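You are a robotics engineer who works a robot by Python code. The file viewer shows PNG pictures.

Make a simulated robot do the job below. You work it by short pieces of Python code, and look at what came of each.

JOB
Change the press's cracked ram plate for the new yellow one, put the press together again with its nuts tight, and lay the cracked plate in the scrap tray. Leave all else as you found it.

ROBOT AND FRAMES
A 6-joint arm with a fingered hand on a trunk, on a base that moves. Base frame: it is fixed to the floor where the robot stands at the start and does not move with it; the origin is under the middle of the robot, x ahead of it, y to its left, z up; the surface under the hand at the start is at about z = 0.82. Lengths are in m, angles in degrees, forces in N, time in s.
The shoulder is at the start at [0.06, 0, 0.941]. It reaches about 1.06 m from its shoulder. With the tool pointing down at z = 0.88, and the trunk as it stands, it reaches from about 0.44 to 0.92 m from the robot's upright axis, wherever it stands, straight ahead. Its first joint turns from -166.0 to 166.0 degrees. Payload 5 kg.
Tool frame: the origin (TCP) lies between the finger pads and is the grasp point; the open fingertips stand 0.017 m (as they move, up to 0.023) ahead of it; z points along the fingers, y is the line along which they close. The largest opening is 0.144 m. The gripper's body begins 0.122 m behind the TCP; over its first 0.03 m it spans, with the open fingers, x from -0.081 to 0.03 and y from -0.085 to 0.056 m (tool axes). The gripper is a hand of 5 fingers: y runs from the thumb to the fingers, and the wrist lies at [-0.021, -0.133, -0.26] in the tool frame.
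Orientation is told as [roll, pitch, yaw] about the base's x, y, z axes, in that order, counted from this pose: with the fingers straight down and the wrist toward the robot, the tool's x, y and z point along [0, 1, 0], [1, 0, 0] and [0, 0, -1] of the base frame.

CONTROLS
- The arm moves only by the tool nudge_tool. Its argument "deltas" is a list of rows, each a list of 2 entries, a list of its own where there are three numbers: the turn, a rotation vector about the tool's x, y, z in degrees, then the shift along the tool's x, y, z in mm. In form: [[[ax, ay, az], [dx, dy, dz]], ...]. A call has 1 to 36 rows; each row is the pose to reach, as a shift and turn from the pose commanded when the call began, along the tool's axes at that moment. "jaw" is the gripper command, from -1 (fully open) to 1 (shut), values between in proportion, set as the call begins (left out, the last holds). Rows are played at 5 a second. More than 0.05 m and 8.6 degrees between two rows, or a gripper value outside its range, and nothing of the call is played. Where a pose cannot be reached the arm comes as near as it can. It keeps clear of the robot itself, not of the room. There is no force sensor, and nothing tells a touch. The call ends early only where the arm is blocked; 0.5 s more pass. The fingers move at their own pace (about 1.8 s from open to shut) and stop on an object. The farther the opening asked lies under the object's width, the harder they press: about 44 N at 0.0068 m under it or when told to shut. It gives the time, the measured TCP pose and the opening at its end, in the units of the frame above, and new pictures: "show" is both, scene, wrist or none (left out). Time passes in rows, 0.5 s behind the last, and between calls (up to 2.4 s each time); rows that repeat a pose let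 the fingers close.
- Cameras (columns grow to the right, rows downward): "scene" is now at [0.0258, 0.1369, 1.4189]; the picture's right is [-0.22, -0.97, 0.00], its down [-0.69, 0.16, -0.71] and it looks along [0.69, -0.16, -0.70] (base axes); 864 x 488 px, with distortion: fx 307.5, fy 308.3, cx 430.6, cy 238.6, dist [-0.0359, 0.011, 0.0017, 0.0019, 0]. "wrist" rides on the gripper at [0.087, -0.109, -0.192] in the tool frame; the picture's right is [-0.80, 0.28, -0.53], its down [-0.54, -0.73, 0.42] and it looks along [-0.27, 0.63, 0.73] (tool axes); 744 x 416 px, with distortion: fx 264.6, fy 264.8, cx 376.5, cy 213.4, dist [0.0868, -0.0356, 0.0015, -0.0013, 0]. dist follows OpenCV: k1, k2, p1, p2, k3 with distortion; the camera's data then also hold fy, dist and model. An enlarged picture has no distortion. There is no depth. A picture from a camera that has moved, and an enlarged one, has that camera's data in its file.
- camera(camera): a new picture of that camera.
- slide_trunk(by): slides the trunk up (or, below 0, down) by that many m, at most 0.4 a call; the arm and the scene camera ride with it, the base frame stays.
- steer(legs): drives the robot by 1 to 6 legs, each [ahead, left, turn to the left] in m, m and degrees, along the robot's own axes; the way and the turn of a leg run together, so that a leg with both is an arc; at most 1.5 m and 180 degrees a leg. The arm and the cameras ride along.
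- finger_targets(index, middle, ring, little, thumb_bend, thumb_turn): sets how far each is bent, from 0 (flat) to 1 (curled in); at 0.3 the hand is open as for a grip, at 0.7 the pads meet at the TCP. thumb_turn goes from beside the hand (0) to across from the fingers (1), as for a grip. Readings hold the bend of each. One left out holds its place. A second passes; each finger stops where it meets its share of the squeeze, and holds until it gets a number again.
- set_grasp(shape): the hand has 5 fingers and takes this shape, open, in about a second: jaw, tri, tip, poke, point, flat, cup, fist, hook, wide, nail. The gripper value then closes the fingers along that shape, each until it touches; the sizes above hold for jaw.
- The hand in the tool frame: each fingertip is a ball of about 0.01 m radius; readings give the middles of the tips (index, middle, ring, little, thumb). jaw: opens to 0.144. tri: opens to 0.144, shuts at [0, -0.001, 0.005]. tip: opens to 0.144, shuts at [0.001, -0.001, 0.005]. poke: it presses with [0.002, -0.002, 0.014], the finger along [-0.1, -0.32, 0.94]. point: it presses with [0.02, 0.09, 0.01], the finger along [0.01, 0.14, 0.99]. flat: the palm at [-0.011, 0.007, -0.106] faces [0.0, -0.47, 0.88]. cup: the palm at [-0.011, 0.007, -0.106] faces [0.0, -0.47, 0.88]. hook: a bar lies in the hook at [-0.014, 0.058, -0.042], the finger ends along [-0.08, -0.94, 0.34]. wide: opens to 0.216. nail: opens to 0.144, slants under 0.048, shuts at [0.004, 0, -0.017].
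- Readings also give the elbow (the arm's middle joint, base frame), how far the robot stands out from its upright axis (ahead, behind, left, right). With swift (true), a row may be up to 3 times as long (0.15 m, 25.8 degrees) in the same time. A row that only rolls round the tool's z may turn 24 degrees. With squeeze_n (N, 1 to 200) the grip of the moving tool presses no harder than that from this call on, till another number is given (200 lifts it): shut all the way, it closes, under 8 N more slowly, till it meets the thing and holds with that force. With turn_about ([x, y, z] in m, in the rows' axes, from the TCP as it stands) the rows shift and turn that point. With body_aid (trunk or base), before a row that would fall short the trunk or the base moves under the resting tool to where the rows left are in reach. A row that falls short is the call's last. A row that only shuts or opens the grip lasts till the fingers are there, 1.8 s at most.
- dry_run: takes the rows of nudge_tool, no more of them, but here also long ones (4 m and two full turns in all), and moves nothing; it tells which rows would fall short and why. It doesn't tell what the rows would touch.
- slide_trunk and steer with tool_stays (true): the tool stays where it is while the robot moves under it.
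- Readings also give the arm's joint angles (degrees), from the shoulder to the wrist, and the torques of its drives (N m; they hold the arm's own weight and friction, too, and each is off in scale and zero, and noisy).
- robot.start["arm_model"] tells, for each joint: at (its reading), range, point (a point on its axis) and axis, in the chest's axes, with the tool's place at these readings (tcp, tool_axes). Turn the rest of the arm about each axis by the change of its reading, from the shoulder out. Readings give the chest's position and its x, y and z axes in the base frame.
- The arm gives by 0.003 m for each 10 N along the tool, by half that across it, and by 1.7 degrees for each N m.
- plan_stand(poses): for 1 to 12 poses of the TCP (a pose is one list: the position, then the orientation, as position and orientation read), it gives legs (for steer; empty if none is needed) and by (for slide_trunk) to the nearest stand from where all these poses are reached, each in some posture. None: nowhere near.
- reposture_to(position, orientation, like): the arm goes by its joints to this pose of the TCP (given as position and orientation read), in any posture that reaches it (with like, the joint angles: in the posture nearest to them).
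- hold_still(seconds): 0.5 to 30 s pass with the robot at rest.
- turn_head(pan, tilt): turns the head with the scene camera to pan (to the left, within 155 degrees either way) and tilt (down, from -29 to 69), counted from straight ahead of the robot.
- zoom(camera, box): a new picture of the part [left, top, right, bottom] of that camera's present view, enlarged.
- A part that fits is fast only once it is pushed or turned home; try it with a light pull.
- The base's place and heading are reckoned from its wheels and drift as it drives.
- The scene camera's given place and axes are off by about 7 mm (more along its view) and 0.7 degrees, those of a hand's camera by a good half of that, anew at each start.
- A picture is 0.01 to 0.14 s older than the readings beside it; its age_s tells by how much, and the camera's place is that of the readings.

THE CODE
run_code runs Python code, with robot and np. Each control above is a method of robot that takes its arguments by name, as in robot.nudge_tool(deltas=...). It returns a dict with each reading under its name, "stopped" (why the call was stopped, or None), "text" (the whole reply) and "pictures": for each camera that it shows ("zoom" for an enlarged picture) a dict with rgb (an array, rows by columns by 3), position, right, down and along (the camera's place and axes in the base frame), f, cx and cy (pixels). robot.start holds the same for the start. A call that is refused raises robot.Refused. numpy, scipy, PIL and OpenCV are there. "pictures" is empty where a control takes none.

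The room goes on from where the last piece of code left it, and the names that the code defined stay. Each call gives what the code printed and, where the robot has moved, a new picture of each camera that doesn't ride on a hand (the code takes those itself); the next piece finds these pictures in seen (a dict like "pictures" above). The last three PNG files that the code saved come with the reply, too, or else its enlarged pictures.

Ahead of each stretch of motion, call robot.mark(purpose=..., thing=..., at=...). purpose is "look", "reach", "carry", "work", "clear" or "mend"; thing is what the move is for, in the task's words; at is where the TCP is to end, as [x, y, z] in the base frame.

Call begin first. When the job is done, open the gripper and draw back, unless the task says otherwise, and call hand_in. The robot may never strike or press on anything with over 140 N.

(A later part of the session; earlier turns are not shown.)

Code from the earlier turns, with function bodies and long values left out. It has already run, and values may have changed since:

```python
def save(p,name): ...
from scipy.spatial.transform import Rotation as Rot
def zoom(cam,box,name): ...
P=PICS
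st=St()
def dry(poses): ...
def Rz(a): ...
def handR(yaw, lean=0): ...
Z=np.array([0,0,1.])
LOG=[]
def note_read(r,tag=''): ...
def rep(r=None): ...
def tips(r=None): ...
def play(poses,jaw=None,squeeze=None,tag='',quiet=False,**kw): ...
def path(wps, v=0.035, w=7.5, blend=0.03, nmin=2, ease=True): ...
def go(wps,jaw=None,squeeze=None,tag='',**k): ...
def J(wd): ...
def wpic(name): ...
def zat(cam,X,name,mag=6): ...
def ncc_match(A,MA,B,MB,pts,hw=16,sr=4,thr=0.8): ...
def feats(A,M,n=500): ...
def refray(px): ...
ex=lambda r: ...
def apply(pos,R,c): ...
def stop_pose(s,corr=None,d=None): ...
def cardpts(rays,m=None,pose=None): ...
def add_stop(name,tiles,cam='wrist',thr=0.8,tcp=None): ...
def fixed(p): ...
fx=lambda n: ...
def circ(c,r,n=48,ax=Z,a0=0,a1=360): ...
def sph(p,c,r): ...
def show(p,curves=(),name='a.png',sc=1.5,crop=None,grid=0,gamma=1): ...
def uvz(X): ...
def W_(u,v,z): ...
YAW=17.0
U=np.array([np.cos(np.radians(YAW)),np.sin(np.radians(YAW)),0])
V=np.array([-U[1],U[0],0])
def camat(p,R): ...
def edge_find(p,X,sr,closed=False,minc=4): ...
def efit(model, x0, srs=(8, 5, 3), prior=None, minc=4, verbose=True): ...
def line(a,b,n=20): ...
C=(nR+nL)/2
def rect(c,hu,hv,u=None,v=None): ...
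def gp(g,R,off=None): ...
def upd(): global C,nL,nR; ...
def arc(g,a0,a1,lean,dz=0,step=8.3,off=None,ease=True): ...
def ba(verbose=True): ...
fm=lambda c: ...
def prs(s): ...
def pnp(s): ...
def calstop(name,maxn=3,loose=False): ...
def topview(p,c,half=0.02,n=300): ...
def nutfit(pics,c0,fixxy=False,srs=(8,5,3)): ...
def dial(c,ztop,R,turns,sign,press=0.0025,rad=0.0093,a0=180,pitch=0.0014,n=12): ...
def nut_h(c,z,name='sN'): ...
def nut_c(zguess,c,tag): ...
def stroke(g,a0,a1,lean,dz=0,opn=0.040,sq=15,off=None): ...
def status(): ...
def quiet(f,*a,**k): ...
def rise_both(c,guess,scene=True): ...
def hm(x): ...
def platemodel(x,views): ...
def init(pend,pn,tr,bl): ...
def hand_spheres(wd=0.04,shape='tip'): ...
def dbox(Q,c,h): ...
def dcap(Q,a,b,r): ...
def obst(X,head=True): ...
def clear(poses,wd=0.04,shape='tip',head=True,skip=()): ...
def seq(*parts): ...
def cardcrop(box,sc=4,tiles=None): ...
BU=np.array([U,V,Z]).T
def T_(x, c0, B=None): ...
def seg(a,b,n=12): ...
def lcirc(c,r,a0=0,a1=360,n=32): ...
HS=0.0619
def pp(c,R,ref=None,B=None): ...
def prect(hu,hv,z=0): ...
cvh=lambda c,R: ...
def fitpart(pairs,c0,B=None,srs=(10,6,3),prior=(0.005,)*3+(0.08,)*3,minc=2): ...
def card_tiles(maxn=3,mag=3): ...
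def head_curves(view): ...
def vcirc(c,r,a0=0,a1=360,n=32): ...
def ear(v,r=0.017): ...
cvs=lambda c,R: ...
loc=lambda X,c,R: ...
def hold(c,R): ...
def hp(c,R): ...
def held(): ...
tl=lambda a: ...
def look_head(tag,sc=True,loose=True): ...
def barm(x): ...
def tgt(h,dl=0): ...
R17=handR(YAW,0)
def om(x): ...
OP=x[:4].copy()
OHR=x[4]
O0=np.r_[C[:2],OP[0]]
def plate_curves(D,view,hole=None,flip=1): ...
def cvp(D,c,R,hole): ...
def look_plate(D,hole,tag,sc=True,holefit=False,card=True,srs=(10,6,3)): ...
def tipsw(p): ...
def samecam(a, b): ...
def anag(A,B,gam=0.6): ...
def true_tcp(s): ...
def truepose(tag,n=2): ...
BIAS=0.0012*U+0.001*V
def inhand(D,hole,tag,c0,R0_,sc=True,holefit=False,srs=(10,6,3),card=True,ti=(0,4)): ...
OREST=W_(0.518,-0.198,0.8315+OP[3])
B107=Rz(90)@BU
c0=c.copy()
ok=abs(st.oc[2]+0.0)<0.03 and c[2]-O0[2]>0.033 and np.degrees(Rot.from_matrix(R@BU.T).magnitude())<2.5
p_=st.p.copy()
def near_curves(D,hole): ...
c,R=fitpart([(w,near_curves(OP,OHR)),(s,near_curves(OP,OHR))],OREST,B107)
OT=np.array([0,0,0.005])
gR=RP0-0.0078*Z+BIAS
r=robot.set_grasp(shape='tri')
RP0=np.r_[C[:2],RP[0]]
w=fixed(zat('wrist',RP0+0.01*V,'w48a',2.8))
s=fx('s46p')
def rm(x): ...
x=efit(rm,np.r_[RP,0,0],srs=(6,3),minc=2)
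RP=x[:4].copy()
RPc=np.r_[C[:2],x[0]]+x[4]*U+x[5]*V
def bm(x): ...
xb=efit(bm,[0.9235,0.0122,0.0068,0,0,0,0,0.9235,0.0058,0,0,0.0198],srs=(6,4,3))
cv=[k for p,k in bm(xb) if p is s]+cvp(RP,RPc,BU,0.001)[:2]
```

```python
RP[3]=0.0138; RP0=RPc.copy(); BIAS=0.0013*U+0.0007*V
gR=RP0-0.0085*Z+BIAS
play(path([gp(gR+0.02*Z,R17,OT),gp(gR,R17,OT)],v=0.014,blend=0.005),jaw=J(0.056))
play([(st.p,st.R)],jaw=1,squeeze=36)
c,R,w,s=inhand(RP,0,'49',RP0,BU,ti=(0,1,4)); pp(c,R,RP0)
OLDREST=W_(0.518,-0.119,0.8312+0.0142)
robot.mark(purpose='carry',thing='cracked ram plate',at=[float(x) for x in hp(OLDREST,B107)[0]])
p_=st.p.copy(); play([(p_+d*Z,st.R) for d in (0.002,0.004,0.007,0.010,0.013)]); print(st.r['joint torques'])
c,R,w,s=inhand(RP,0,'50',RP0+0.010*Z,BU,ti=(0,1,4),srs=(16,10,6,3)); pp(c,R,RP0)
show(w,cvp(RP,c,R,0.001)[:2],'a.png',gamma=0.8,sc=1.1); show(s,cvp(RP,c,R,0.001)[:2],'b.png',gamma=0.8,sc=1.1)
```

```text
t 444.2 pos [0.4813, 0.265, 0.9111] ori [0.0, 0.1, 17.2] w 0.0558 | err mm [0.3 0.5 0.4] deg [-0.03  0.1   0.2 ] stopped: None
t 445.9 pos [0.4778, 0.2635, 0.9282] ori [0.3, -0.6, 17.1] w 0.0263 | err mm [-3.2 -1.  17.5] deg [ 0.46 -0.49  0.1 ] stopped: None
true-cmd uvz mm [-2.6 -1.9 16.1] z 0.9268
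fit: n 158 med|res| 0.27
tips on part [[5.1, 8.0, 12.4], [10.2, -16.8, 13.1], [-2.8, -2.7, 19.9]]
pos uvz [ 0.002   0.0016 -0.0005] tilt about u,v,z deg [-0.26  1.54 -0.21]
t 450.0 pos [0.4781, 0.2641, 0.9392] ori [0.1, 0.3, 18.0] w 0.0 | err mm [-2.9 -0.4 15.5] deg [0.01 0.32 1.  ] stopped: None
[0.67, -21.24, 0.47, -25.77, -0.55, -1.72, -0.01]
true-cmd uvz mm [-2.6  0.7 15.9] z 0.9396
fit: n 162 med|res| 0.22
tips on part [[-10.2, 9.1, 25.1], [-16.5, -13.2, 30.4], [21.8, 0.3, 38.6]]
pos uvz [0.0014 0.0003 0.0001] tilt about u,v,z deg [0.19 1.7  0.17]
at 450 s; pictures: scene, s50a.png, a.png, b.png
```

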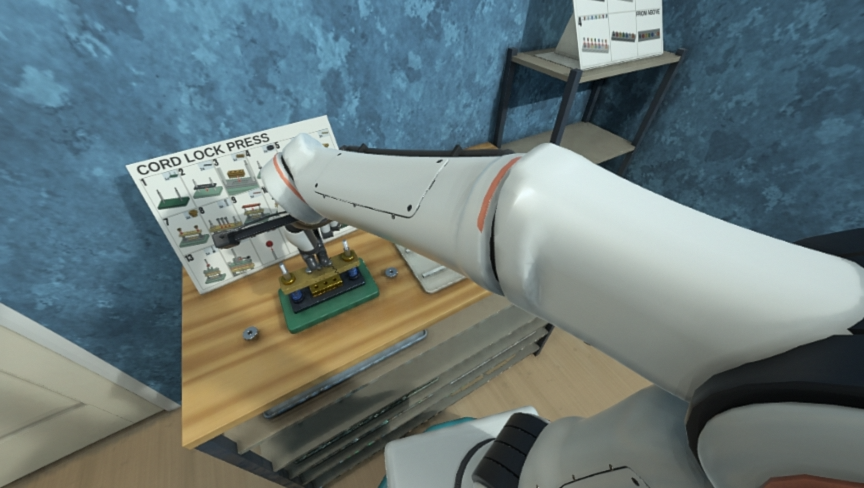

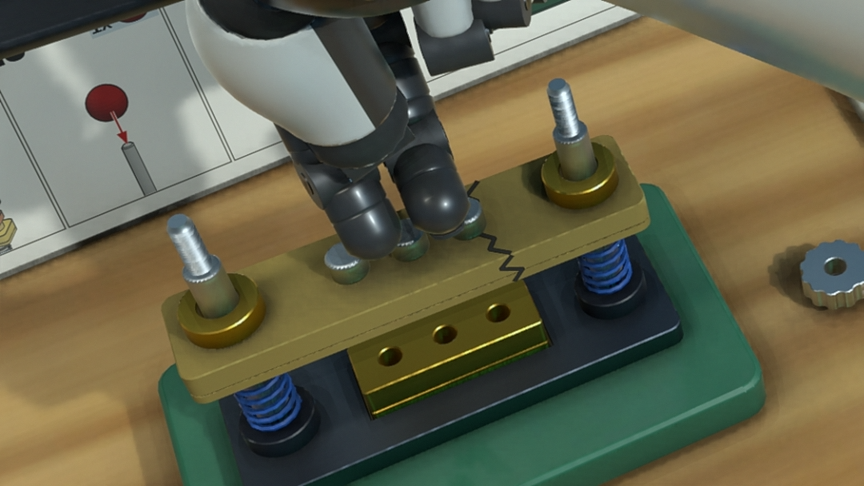

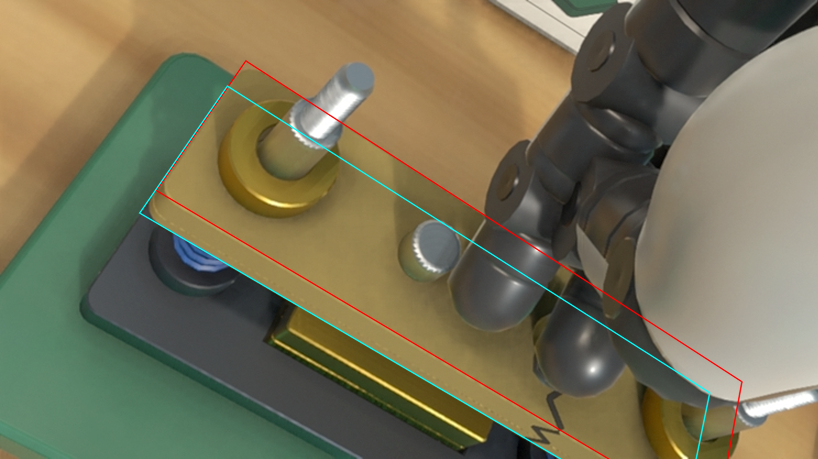

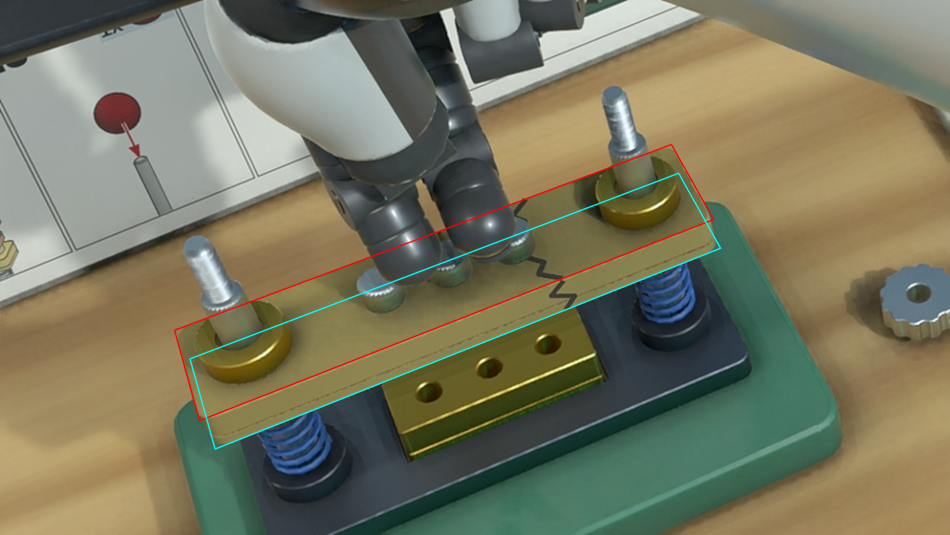

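```python
for l in LOG[-4:]:
    r=l['r']; print({k:r[k] for k in r if k not in('chest axes','stands out')}); print()
print(st.r['text'])
save(P['w49a'],'a.png'); save(P['s49a'],'b.png')
```

```text
{'stopped': None, 'clock': 442.0, 'position': [0.4814, 0.2651, 0.9825], 'orientation': [0.0, 0.1, 17.2], 'width': 0.1332, 'shape': 'tri', 'bend': [0.31, 0.34, 0.95, 0.96, 0.31, 0.97], 'fingertips': [[0.0117, 0.0805, 0.0053], [-0.0125, 0.0745, 0.0047], [-0.0359, -0.0102, -0.0792], [-0.0522, -0.0109, -0.0875], [0.0013, -0.0813, 0.0038]], 'joint angles': [-34.2, -13.9, 0.0, 116.3, -28.0, 49.8, 11.6], 'joint torques': [0.24, -21.1, 0.28, -26.51, -0.78, -1.67, 0.04], 'elbow': [0.0215, -0.0242, 1.2972], 'trunk travel left (down, up)': [-0.35, 0.24], 'robot x, y, heading': [0.0004, -0.0002, 0.0], 'chest position': [0.0002, 0.0005, 0.9405], 'head pan, tilt': [-12.9, 44.6]}

{'stopped': None, 'clock': 444.2, 'position': [0.4813, 0.265, 0.9111], 'orientation': [0.0, 0.1, 17.2], 'width': 0.0558, 'shape': 'tri', 'bend': [0.55, 0.55, 0.95, 0.96, 0.54, 1.0], 'fingertips': [[0.0116, 0.0367, 0.0064], [-0.0115, 0.0373, 0.0066], [-0.0359, -0.0102, -0.0792], [-0.0509, -0.0112, -0.0875], [0.0, -0.0394, 0.0042]], 'joint angles': [-34.2, -11.2, 0.0, 124.2, -28.6, 37.9, 19.9], 'joint torques': [-0.1, -21.74, 0.25, -25.35, -0.82, -1.52, 0.04], 'elbow': [0.0372, -0.0162, 1.299], "joints allow a turn about the tool's z of": [210.0, 0.0], 'trunk travel left (down, up)': [-0.35, 0.24], 'robot x, y, heading': [0.0004, -0.0002, 0.0], 'chest position': [0.0003, 0.0005, 0.9405], 'head pan, tilt': [-12.9, 44.6]}

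{'stopped': None, 'clock': 445.9, 'position': [0.4778, 0.2635, 0.9282], 'orientation': [0.3, -0.6, 17.1], 'width': 0.0263, 'shape': 'tri', 'bend': [0.71, 0.7, 0.98, 0.99, 0.81, 1.0], 'fingertips': [[0.0109, 0.0089, 0.001], [-0.014, 0.0138, 0.0003], [-0.0343, -0.0103, -0.0856], [-0.0517, -0.01, -0.0937], [0.0003, 0.0012, -0.0069]], 'joint angles': [-34.2, -12.4, 0.0, 123.3, -28.4, 39.4, 18.9], 'joint torques': [0.69, 2.63, 0.3, -8.05, -0.41, -1.23, -0.01], 'elbow': [0.0301, -0.0225, 1.2964], "joints allow a turn about the tool's z of": [210.0, 0.0], 'trunk travel left (down, up)': [-0.35, 0.24], 'robot x, y, heading': [0.0001, -0.0004, 0.0], 'chest position': [-0.0025, -0.0008, 0.9418], 'head pan, tilt': [-12.9, 44.6]}

{'stopped': None, 'clock': 450.0, 'position': [0.4781, 0.2641, 0.9392], 'orientation': [0.1, 0.3, 18.0], 'width': 0.0, 'shape': 'tri', 'bend': [0.74, 0.76, 1.0, 1.0, 0.84, 1.0], 'fingertips': [[0.008, -0.0067, -0.0001], [-0.0142, -0.0132, -0.0055], [-0.0366, -0.0063, -0.0927], [-0.0512, -0.0085, -0.0996], [-0.0012, 0.0255, -0.0128]], 'joint angles': [-34.1, -12.7, 0.0, 121.3, -26.9, 42.8, 14.8], 'joint torques': [0.67, -21.24, 0.47, -25.77, -0.55, -1.72, -0.01], 'elbow': [0.0265, -0.0227, 1.2942], "joints allow a turn about the tool's z of": [210.0, -130.0], 'trunk travel left (down, up)': [-0.35, 0.24], 'robot x, y, heading': [0.0004, -0.0002, 0.0], 'chest position': [0.0007, 0.0012, 0.9415], 'head pan, tilt': [-12.9, 44.6]}

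clock: 450.0
position: [0.4781, 0.2641, 0.9392]
orientation: [0.1, 0.3, 18.0]
width: 0.0
shape: tri
bend: [0.74, 0.76, 1.0, 1.0, 0.84, 1.0]
fingertips: [[0.008, -0.0067, -0.0001], [-0.0142, -0.0132, -0.0055], [-0.0366, -0.0063, -0.0927], [-0.0512, -0.0085, -0.0996], [-0.0012, 0.0255, -0.0128]]
joint angles: [-34.1, -12.7, 0.0, 121.3, -26.9, 42.8, 14.8]
joint torques: [0.67, -21.24, 0.47, -25.77, -0.55, -1.72, -0.01]
elbow: [0.0265, -0.0227, 1.2942]
joints allow a turn about the tool's z of: [210.0, -130.0]
trunk travel left (down, up): [-0.35, 0.24]
robot x, y, heading: [0.0004, -0.0002, 0.0]
stands out: [0.546, 0.319, 0.327, 0.319]
chest position: [0.0007, 0.0012, 0.9415]
chest axes: [[1.0, 0.0, -0.0003], [0.0, 1.0, -0.0009], [0.0003, 0.0009, 1.0]]
head pan, tilt: [-12.9, 44.6]
at 450 s; pictures: a.png, b.png
```

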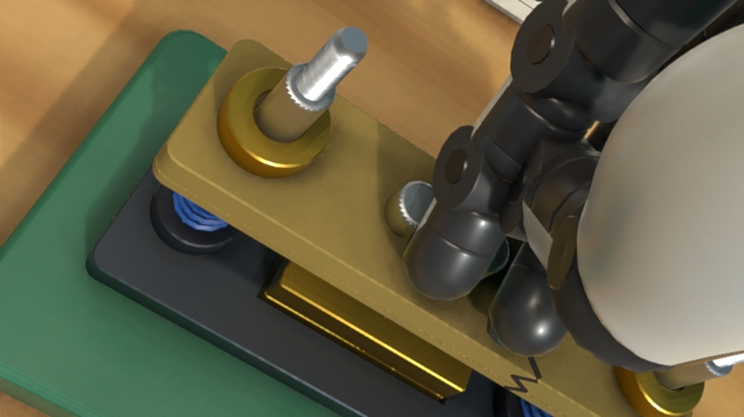

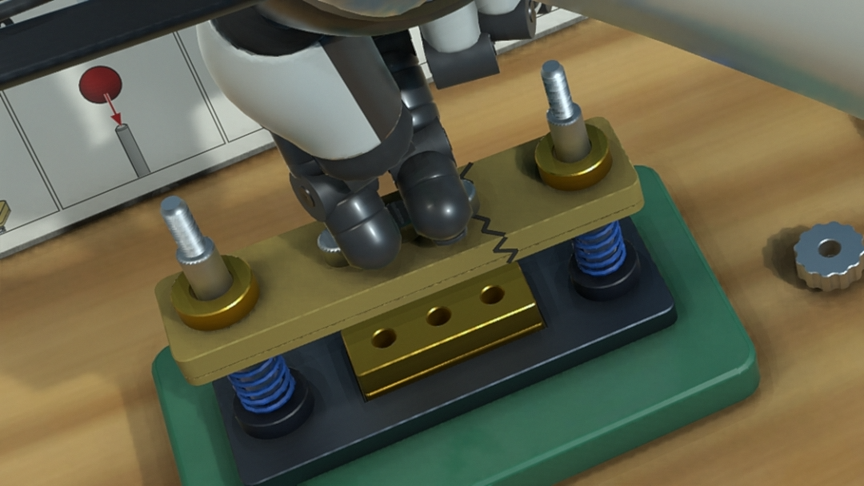

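```python
st.p=st.tp.copy(); st.R=st.tR.copy()
robot.mark(purpose='mend',thing='cracked ram plate',at=[float(x) for x in gp(RP0-0.010*Z,R17,OT)[0]])
p1=(st.p+0.008*Z,R17)
play([p1,p1],jaw=J(0.056)); print(tips()[[0,1,4]],st.r['width'])
if st.r['width']<0.048: play([p1],jaw=J(0.056)); print(tips()[[0,1,4]])
truepose('51'); print(np.degrees(Rot.from_matrix(BU.T@st.tR@st.R.T@BU).as_rotvec()))
w=fixed(zat('wrist',RP0+0.01*V,'w51a',2.8))
```

```text
t 450.9 pos [0.4792, 0.2656, 0.9469] ori [0.3, -0.3, 17.0] w 0.0128 | err mm [ 0.9  1.2 -0.7] deg [ 0.37 -0.2   0.  ] stopped: None
[[ 0.0088 -0.0026 -0.0036]
 [-0.0141 -0.0105 -0.0128]
 [ 0.0014  0.0268 -0.0167]] 0.0128
t 451.7 pos [0.4792, 0.2656, 0.9467] ori [0.3, -0.3, 17.0] w 0.0146 | err mm [ 0.9  1.2 -0.9] deg [ 0.37 -0.2   0.  ] stopped: None
[[ 0.0088 -0.0026 -0.0036]
 [-0.014  -0.009  -0.0152]
 [ 0.0001  0.0279 -0.0171]]
true-cmd uvz mm [ 0.8  0.7 -1. ] z 0.9466
[ 0.2605 -0.3189  0.0131]
at 454 s; pictures: scene, w51a.png
```

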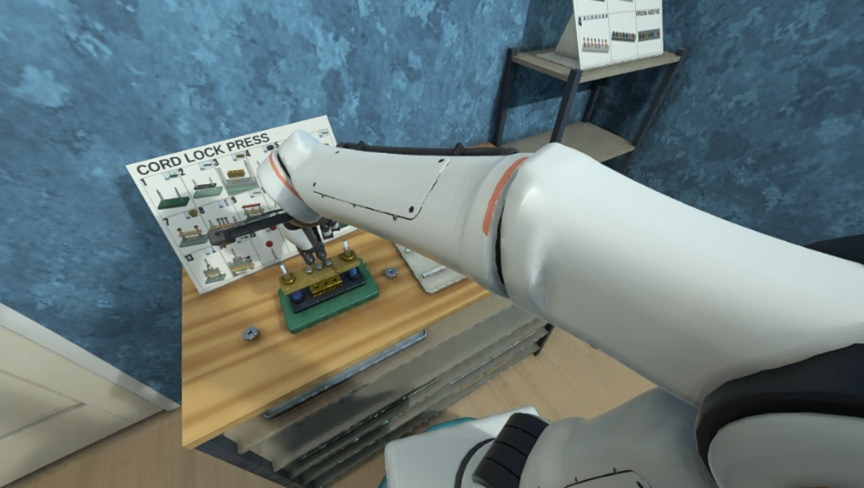

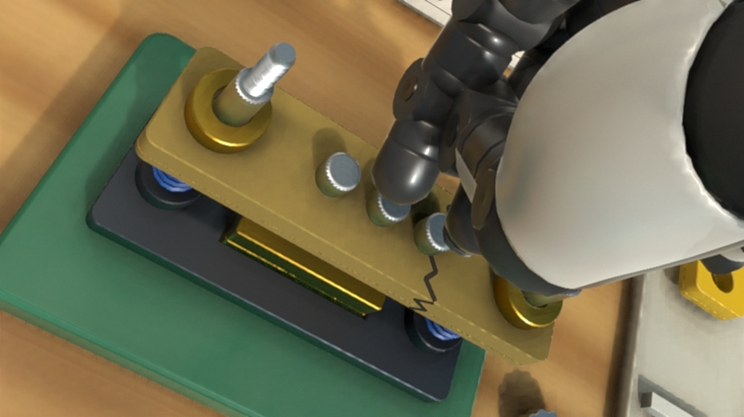

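```python
r=robot.set_grasp(shape='tri'); note_read(r); rep(); print(tips(),r['bend'])
w=fixed(zat('wrist',st.mp,'w52a',3))
```

```text
t 457.4 pos [0.4792, 0.2656, 0.9467] ori [0.3, -0.3, 17.0] w 0.0065 | err mm [ 0.9  1.2 -0.9] deg [ 0.37 -0.2   0.  ] stopped: None
[[ 0.0116  0.0123  0.005 ]
 [-0.0144 -0.0075 -0.0115]
 [-0.0362 -0.0103 -0.0793]
 [-0.0509 -0.0122 -0.0874]
 [ 0.0006  0.0278 -0.0149]] [0.7, 0.76, 0.95, 0.96, 0.82, 1.0]
at 458 s; pictures: scene, w52a.png
```

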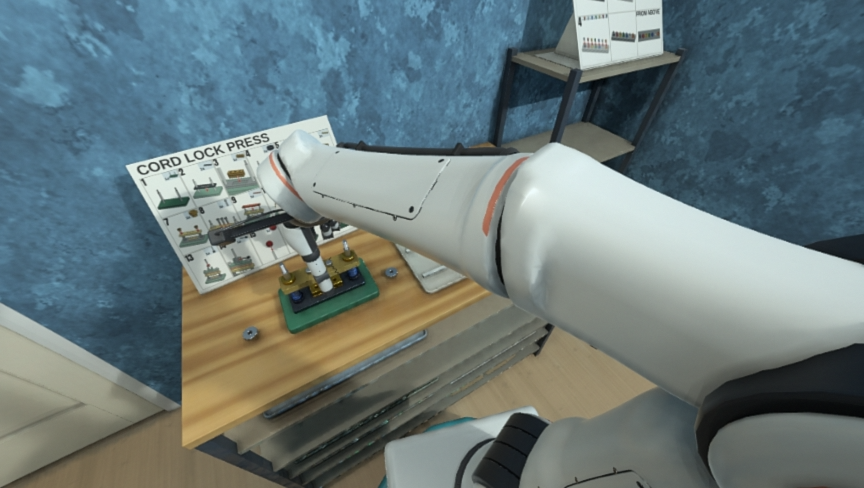

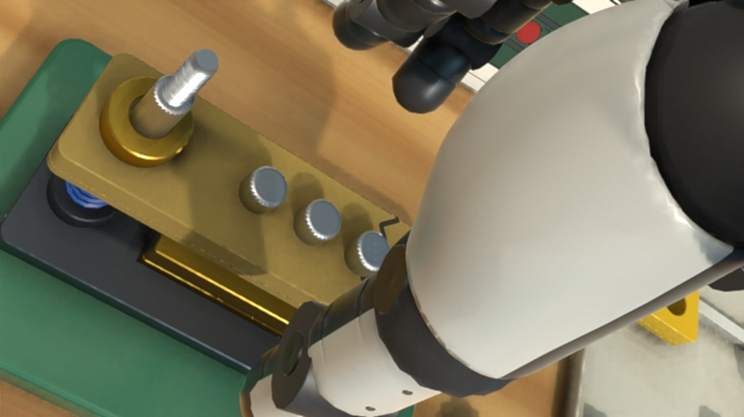

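```python
st.p=st.tp.copy(); st.R=st.tR.copy()
gR=RP0-0.0105*Z
robot.mark(purpose='reach',thing='cracked ram plate',at=[float(x) for x in gp(gR,R17,OT)[0]])
play(path([gp(gR+0.015*Z,R17,OT),gp(gR,R17,OT)],v=0.010,blend=0.005)+[gp(gR,R17,OT)],jaw=J(0.052))
truepose('53'); tp=st.tp+tips()@st.tR.T; print(loc(tp[[0,1,4]],RP0,BU))
play([(st.p,st.R)],jaw=1,squeeze=6); print(st.r['joint torques'])
c,R,w,s=inhand(RP,0,'54',RP0,BU,ti=(0,1,4)); pp(c,R,RP0)
w=fixed(zat('wrist',c,'w54b',5))
```

```text
t 459.7 pos [0.48, 0.2635, 0.9118] ori [-0.1, -0.4, 17.0] w 0.0458 | err mm [0.1 0.1 3.1] deg [ 0.02 -0.41 -0.  ] stopped: None
true-cmd uvz mm [-0.9 -0.9  9.4] z 0.9181
[[26.7, 11.5, -0.1], [26.8, -14.0, 1.0], [-27.0, 0.5, 1.7]]
t 462.3 pos [0.48, 0.2621, 0.9085] ori [-0.3, -0.1, 17.0] w 0.0386 | err mm [ 0.1 -1.3 -0.2] deg [-0.26 -0.18 -0.  ] stopped: None
[-0.43, -20.99, 0.26, -25.01, -0.37, -1.25, 0.01]
true-cmd uvz mm [-1.5 -0.9 -0.2] z 0.9086
fit: n 162 med|res| 0.43
tips on part [[28.8, 9.9, -11.0], [27.7, -13.6, -10.9], [-30.7, -1.0, -9.8]]
pos uvz [ 0.0006  0.0001 -0.0001] tilt about u,v,z deg [0.01 0.31 0.3 ]
at 462 s; pictures: scene, w54a.png, s54a.png, w54b.png
```

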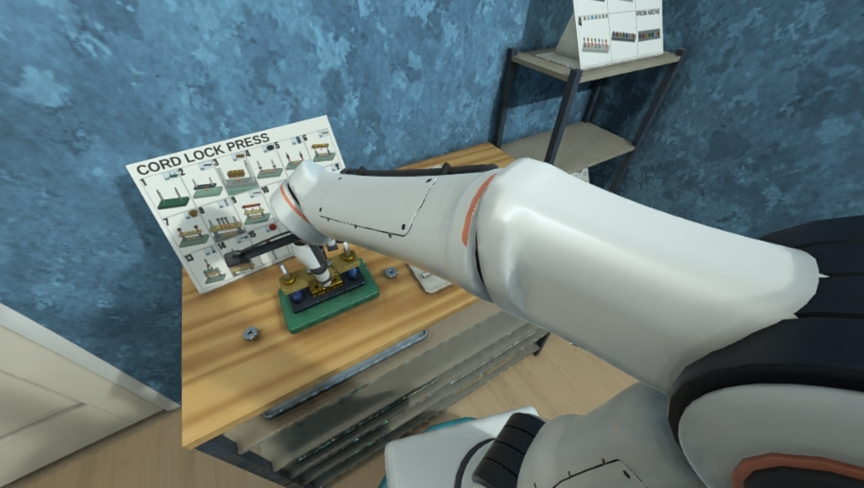

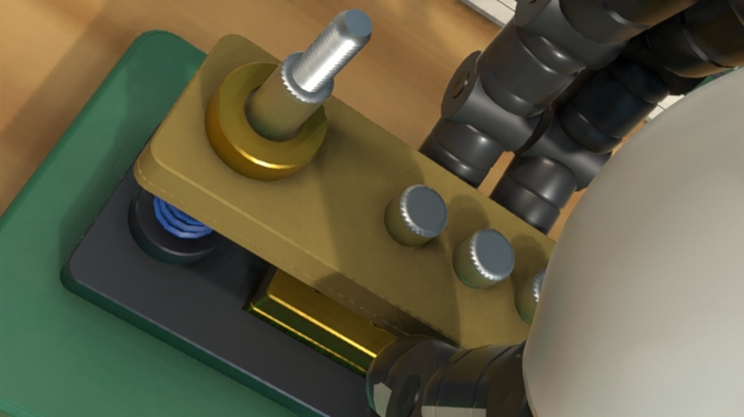

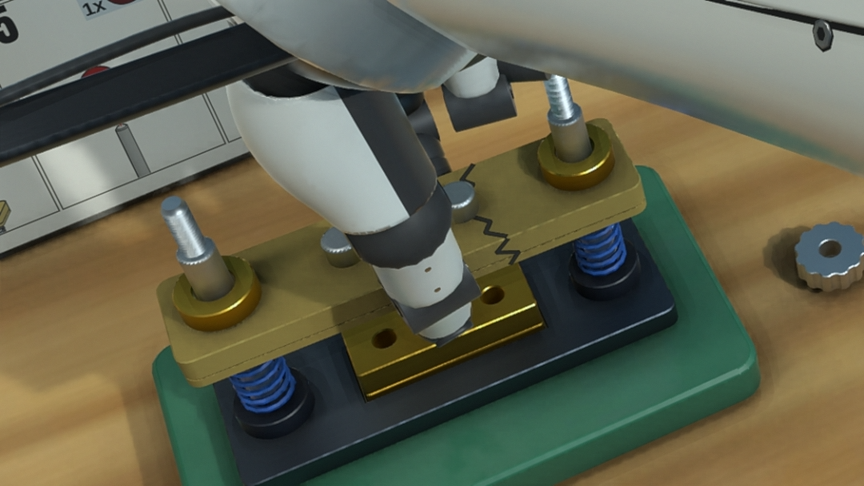

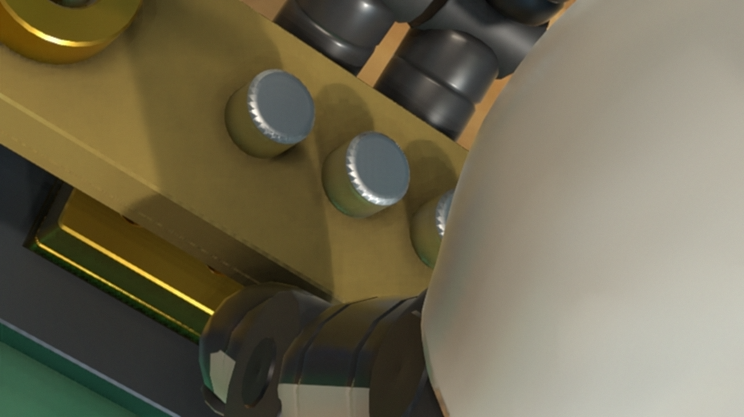

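```python
play([(st.p,st.R)]*3,jaw=1,squeeze=16); print(st.r['joint torques'],st.r['bend'])
c,R,w,s=inhand(RP,0,'55',RP0,BU,ti=(0,1,4)); pp(c,R,RP0)
tp=st.tp+tips()@st.tR.T; hmean=np.mean([(t-c)@Z for t in tp[[0,1,4]]])
if hmean<-0.008:
    robot.mark(purpose='carry',thing='cracked ram plate',at=[float(x) for x in hp(OLDREST,B107)[0]])
    p_=st.p+0.001*U+0.0005*V; play([(p_+d*Z,st.R) for d in (0.002,0.004,0.007,0.010)]); print(st.r['joint torques'])
    c,R,w,s=inhand(RP,0,'56',RP0+0.007*Z,BU,ti=(0,1,4),srs=(16,10,6,3)); pp(c,R,RP0)
show(w,cvp(RP,c,R,0.001)[:2],'a.png',gamma=0.8,sc=1.1); show(s,cvp(RP,c,R,0.001)[:2],'b.png',gamma=0.8,sc=1.1)
```

```text
t 463.1 pos [0.4797, 0.262, 0.9083] ori [-0.2, -0.1, 17.0] w 0.0381 | err mm [-0.2 -1.4 -0.4] deg [-0.16 -0.15 -0.  ] stopped: None
[-0.56, -21.58, 0.29, -25.62, -0.42, -1.47, 0.06] [0.59, 0.59, 1.0, 1.0, 0.6, 1.0]
true-cmd uvz mm [-1.8 -1.  -0.3] z 0.9084
fit: n 162 med|res| 0.39
tips on part [[27.1, 10.9, -9.9], [27.9, -13.2, -10.3], [-28.0, -0.6, -10.0]]
pos uvz [ 0.0006  0.0001 -0.0002] tilt about u,v,z deg [-0.03  0.5   0.22]
t 464.4 pos [0.4806, 0.2664, 0.9276] ori [0.0, -0.6, 17.0] w 0.0283 | err mm [-0.2  2.2  8.9] deg [ 0.18 -0.57 -0.  ] stopped: None
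[0.36, -9.14, 0.3, -12.63, -0.27, -0.04, -0.24]
true-cmd uvz mm [-0.2  1.7 11.7] z 0.9304
fit: n 162 med|res| 0.21
tips on part [[19.7, 13.5, 12.8], [22.4, -10.7, 11.3], [-9.9, 2.9, 16.4]]
pos uvz [ 0.0007 -0.0003  0.0007] tilt about u,v,z deg [ 0.07  2.01 -0.06]
at 468 s; pictures: scene, s56a.png, a.png, b.png
```

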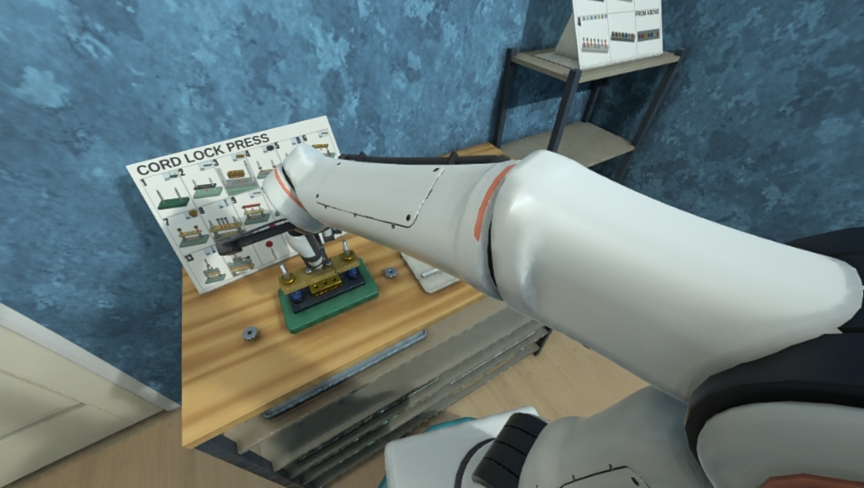

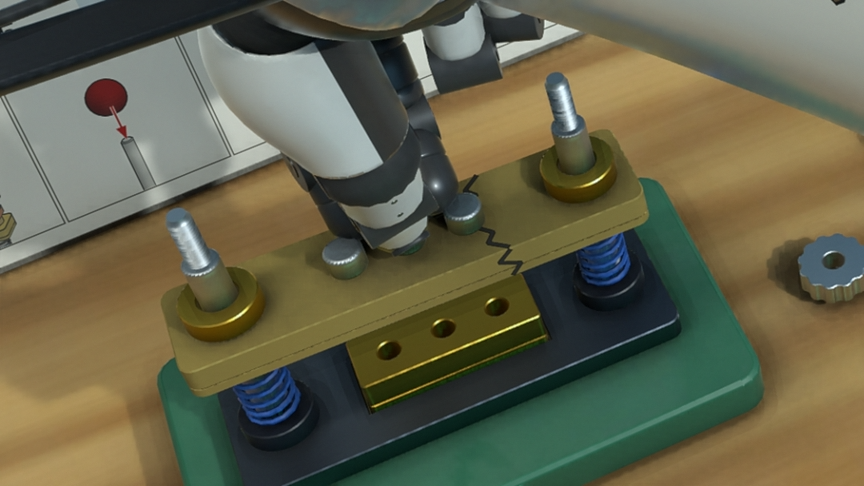

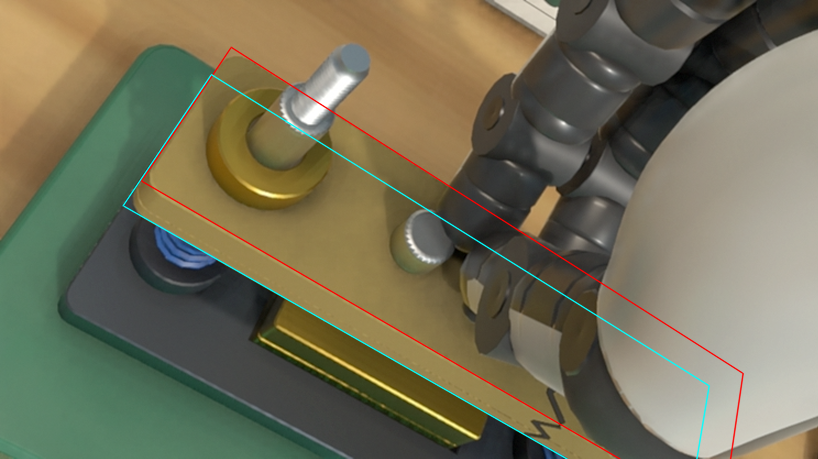

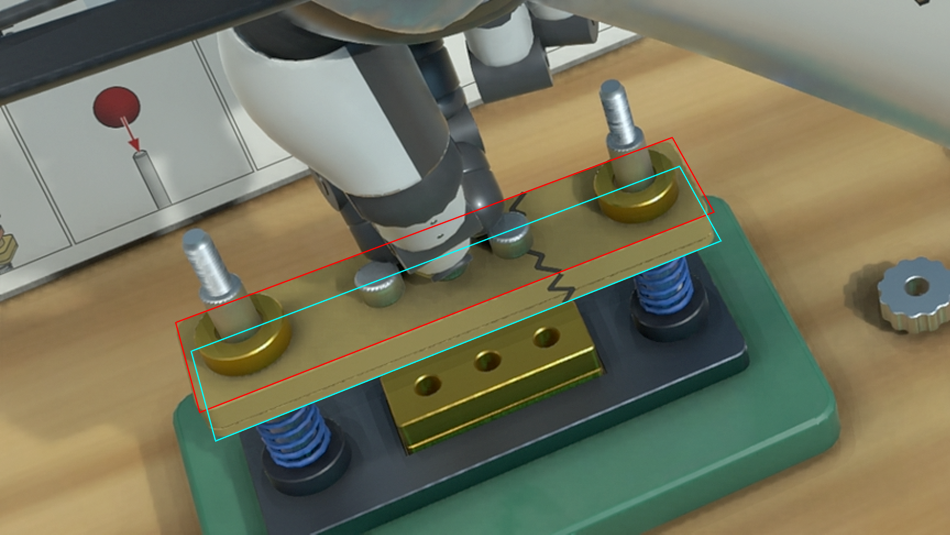

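```python
robot.mark(purpose='mend',thing='cracked ram plate',at=[float(x) for x in st.p+0.02*Z])
p1=(st.p+0.016*Z,st.R)
play([p1,p1,p1],jaw=J(0.06)); print(tips()[[0,1,4]],st.r['width'])
truepose('57'); print(np.degrees(Rot.from_matrix(BU.T@st.tR@st.R.T@BU).as_rotvec()))
for l in LOG[-32:]:
    r=l['r']; t=np.array(r['fingertips'])*1000
    print(r['clock'],r['shape'],'w',r['width'],'dz %.1f'%((r['position'][2]-l['cp'][2])*1000),'bend',[r['bend'][i] for i in (0,1,4)],'I',t[0].round(0),'M',t[1].round(0),'T',t[4].round(0),'tq',r['joint torques'][1],r['joint torques'][3])
w=fixed(zat('wrist',RP0+0.01*V,'w57a',2.8))
```

```text
t 469.7 pos [0.479, 0.2644, 0.9354] ori [-0.2, 0.0, 17.0] w 0.0602 | err mm [-1.8  0.2  0.7] deg [-0.19 -0.06  0.  ] stopped: None
[[ 0.0121  0.0392  0.0049]
 [-0.0123  0.0403  0.006 ]
 [ 0.     -0.0419  0.0041]] 0.0602
true-cmd uvz mm [-2.2  0.1  0.4] z 0.9352
[-0.2432 -0.0247  0.0359]
403.4 tri w 0.0261 dz 0.6 bend [0.64, 0.63, 0.63] I [12. 22.  5.] M [-11.  23.   5.] T [  0. -21.   3.] tq -15.01 -19.96
405.4 tri w 0.0209 dz 0.2 bend [0.67, 0.66, 0.65] I [12. 17.  4.] M [-13.  19.   5.] T [ -0. -14.   2.] tq -22.27 -26.03
407.6 tri w 0.0442 dz -2.1 bend [0.58, 0.58, 0.58] I [12. 32.  6.] M [-12.  32.   5.] T [  0. -35.   4.] tq -21.48 -25.81
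408.7 tri w 0.0338 dz 0.5 bend [0.61, 0.61, 0.61] I [12. 26.  5.] M [-12.  26.   5.] T [ -0. -26.   4.] tq -18.99 -24.17
410.0 tri w 0.0284 dz 1.5 bend [0.64, 0.65, 0.62] I [12. 21.  5.] M [-14.  21.   4.] T [  0. -20.   3.] tq -17.75 -22.92
412.1 tri w 0.0216 dz 1.0 bend [0.65, 0.65, 0.64] I [12. 19.  5.] M [-12.  20.   5.] T [  1. -20.   3.] tq -20.9 -25.52
413.0 tri w 0.0216 dz -0.5 bend [0.65, 0.65, 0.64] I [12. 19.  5.] M [-12.  20.   5.] T [ -0. -20.   3.] tq -22.79 -27.86
414.0 tri w 0.0202 dz -1.2 bend [0.65, 0.65, 0.65] I [12. 20.  5.] M [-12.  20.   5.] T [ -0. -20.   4.] tq -21.62 -28.21
415.0 tri w 0.0204 dz -0.7 bend [0.65, 0.65, 0.65] I [12. 19.  5.] M [-12.  20.   5.] T [  1. -21.   4.] tq -19.52 -25.62
417.4 tri w 0.0441 dz 0.8 bend [0.58, 0.58, 0.58] I [12. 32.  4.] M [-12.  32.   5.] T [ -1. -33.   3.] tq -19.85 -26.32
418.3 nail w 0.1343 dz 0.5 bend [0.31, 0.92, 0.34] I [ 0. 79.  6.] M [-12.  -5. -64.] T [ -0. -82.   3.] tq -20.51 -26.1
421.5 nail w 0.042 dz 0.5 bend [0.69, 0.93, 0.48] I [  4.  32. -16.] M [-14.  -5. -66.] T [  1. -33. -18.] tq -20.48 -26.26
423.1 nail w 0.0421 dz -1.1 bend [0.69, 0.93, 0.48] I [  4.  32. -16.] M [-14.  -5. -66.] T [  1. -33. -18.] tq -21.5 -25.72
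424.8 nail w 0.0229 dz -1.0 bend [0.73, 0.97, 0.49] I [  3.  20. -17.] M [-12.  -6. -76.] T [  4. -21. -18.] tq -20.86 -25.08
426.3 nail w 0.018 dz -0.6 bend [0.73, 1.0, 0.49] I [  4.  18. -15.] M [-12.  -3. -83.] T [  3. -21. -19.] tq -22.3 -27.18
427.6 nail w 0.0181 dz -0.6 bend [0.73, 1.0, 0.49] I [  4.  18. -15.] M [-12.  -3. -83.] T [  3. -21. -19.] tq -22.7 -28.38
433.1 nail w 0.0181 dz -0.3 bend [0.73, 1.0, 0.49] I [  4.  18. -15.] M [-12.  -3. -83.] T [  3. -21. -19.] tq -40.04 -21.11
434.4 nail w 0.0183 dz 1.8 bend [0.73, 0.98, 0.49] I [  4.  19. -16.] M [-12.  -5. -79.] T [  3. -22. -19.] tq -34.95 -18.47
437.1 nail w 0.0409 dz -0.9 bend [0.69, 0.93, 0.48] I [  3.  30. -16.] M [-12.  -6. -67.] T [  3. -32. -18.] tq -36.83 -20.83
441.1 nail w 0.041 dz 0.9 bend [0.69, 0.93, 0.48] I [  3.  30. -16.] M [-12.  -6. -67.] T [  3. -32. -18.] tq -20.06 -26.2
442.0 tri w 0.1332 dz 0.8 bend [0.31, 0.34, 0.31] I [12. 80.  5.] M [-12.  74.   5.] T [  1. -81.   4.] tq -21.1 -26.51
444.2 tri w 0.0558 dz 0.4 bend [0.55, 0.55, 0.54] I [12. 37.  6.] M [-12.  37.   7.] T [  0. -39.   4.] tq -21.74 -25.35
445.9 tri w 0.0263 dz 17.5 bend [0.71, 0.7, 0.81] I [11.  9.  1.] M [-14.  14.   0.] T [ 0.  1. -7.] tq 2.63 -8.05
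450.0 tri w 0.0 dz 15.5 bend [0.74, 0.76, 0.84] I [ 8. -7. -0.] M [-14. -13.  -6.] T [ -1.  26. -13.] tq -21.24 -25.77
450.9 tri w 0.0128 dz -0.7 bend [0.74, 0.77, 0.82] I [ 9. -3. -4.] M [-14. -10. -13.] T [  1.  27. -17.] tq -19.78 -26.44
451.7 tri w 0.0146 dz -0.9 bend [0.74, 0.77, 0.81] I [ 9. -3. -4.] M [-14.  -9. -15.] T [  0.  28. -17.] tq -20.59 -26.01
457.4 tri w 0.0065 dz -0.9 bend [0.7, 0.76, 0.82] I [12. 12.  5.] M [-14.  -8. -12.] T [  1.  28. -15.] tq -20.31 -26.35
459.7 tri w 0.0458 dz 3.1 bend [0.61, 0.61, 0.58] I [12. 28.  4.] M [-13.  28.   3.] T [  1. -26.   2.] tq -13.55 -16.52
462.3 tri w 0.0386 dz -0.2 bend [0.59, 0.59, 0.6] I [11. 31.  6.] M [-12.  30.   6.] T [ -0. -29.   4.] tq -20.99 -25.01
463.1 tri w 0.0381 dz -0.4 bend [0.59, 0.59, 0.6] I [12. 29.  4.] M [-12.  30.   5.] T [  0. -26.   4.] tq -21.58 -25.62
464.4 tri w 0.0283 dz 8.9 bend [0.65, 0.63, 0.65] I [11. 20.  3.] M [-13.  23.   5.] T [ 0. -9. -1.] tq -9.14 -12.63
469.7 tri w 0.0602 dz 0.7 bend [0.53, 0.54, 0.53] I [12. 39.  5.] M [-12.  40.   6.] T [  0. -42.   4.] tq -20.23 -25.77
at 470 s; pictures: scene, w57a.png
```

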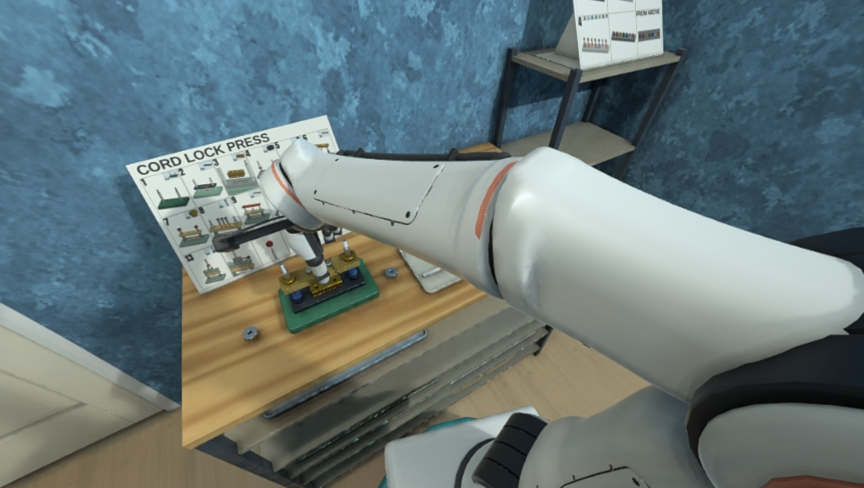

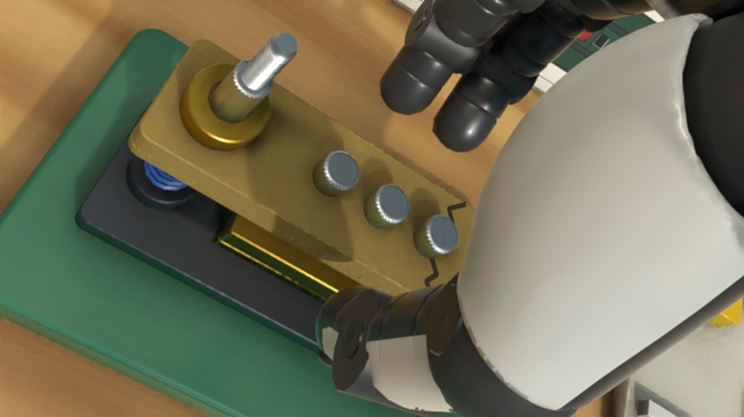

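```python
import inspect
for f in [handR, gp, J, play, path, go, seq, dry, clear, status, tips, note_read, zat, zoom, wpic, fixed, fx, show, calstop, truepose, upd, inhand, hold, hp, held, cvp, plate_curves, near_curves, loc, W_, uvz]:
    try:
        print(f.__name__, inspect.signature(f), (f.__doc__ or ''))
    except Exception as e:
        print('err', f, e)
status()
print(tips())
```

```text
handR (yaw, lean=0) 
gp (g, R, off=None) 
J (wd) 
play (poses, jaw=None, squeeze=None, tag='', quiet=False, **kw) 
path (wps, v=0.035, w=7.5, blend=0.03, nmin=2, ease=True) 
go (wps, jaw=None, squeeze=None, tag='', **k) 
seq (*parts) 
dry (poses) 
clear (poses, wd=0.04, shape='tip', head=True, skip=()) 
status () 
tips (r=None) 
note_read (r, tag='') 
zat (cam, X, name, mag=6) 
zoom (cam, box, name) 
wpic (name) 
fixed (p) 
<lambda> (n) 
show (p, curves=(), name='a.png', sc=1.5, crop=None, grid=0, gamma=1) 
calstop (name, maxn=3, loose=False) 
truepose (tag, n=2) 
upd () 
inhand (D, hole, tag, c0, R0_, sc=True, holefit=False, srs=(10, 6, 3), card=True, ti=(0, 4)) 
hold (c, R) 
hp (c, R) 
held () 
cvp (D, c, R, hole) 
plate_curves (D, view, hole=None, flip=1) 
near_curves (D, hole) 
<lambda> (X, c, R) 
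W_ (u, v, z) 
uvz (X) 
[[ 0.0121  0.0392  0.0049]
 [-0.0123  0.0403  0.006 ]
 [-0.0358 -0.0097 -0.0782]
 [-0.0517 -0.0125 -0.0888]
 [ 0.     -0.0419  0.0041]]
at 470 s; pictures: none, as the robot has not moved
```

```python
import re
from PIL import Image
r=robot.camera(camera='wrist'); Image.fromarray(r['pictures']['wrist']['rgb']).resize((1488,832),Image.LANCZOS).save('w.png')
r=robot.camera(camera='scene'); Image.fromarray(r['pictures']['scene']['rgb']).resize((1728,976),Image.LANCZOS).save('s.png')
z=zat('scene',W_(0.5361,0.112,0.90),'c2_s',4)
```

```text
at 470 s; pictures: w.png, s.png, c2_s.png
```

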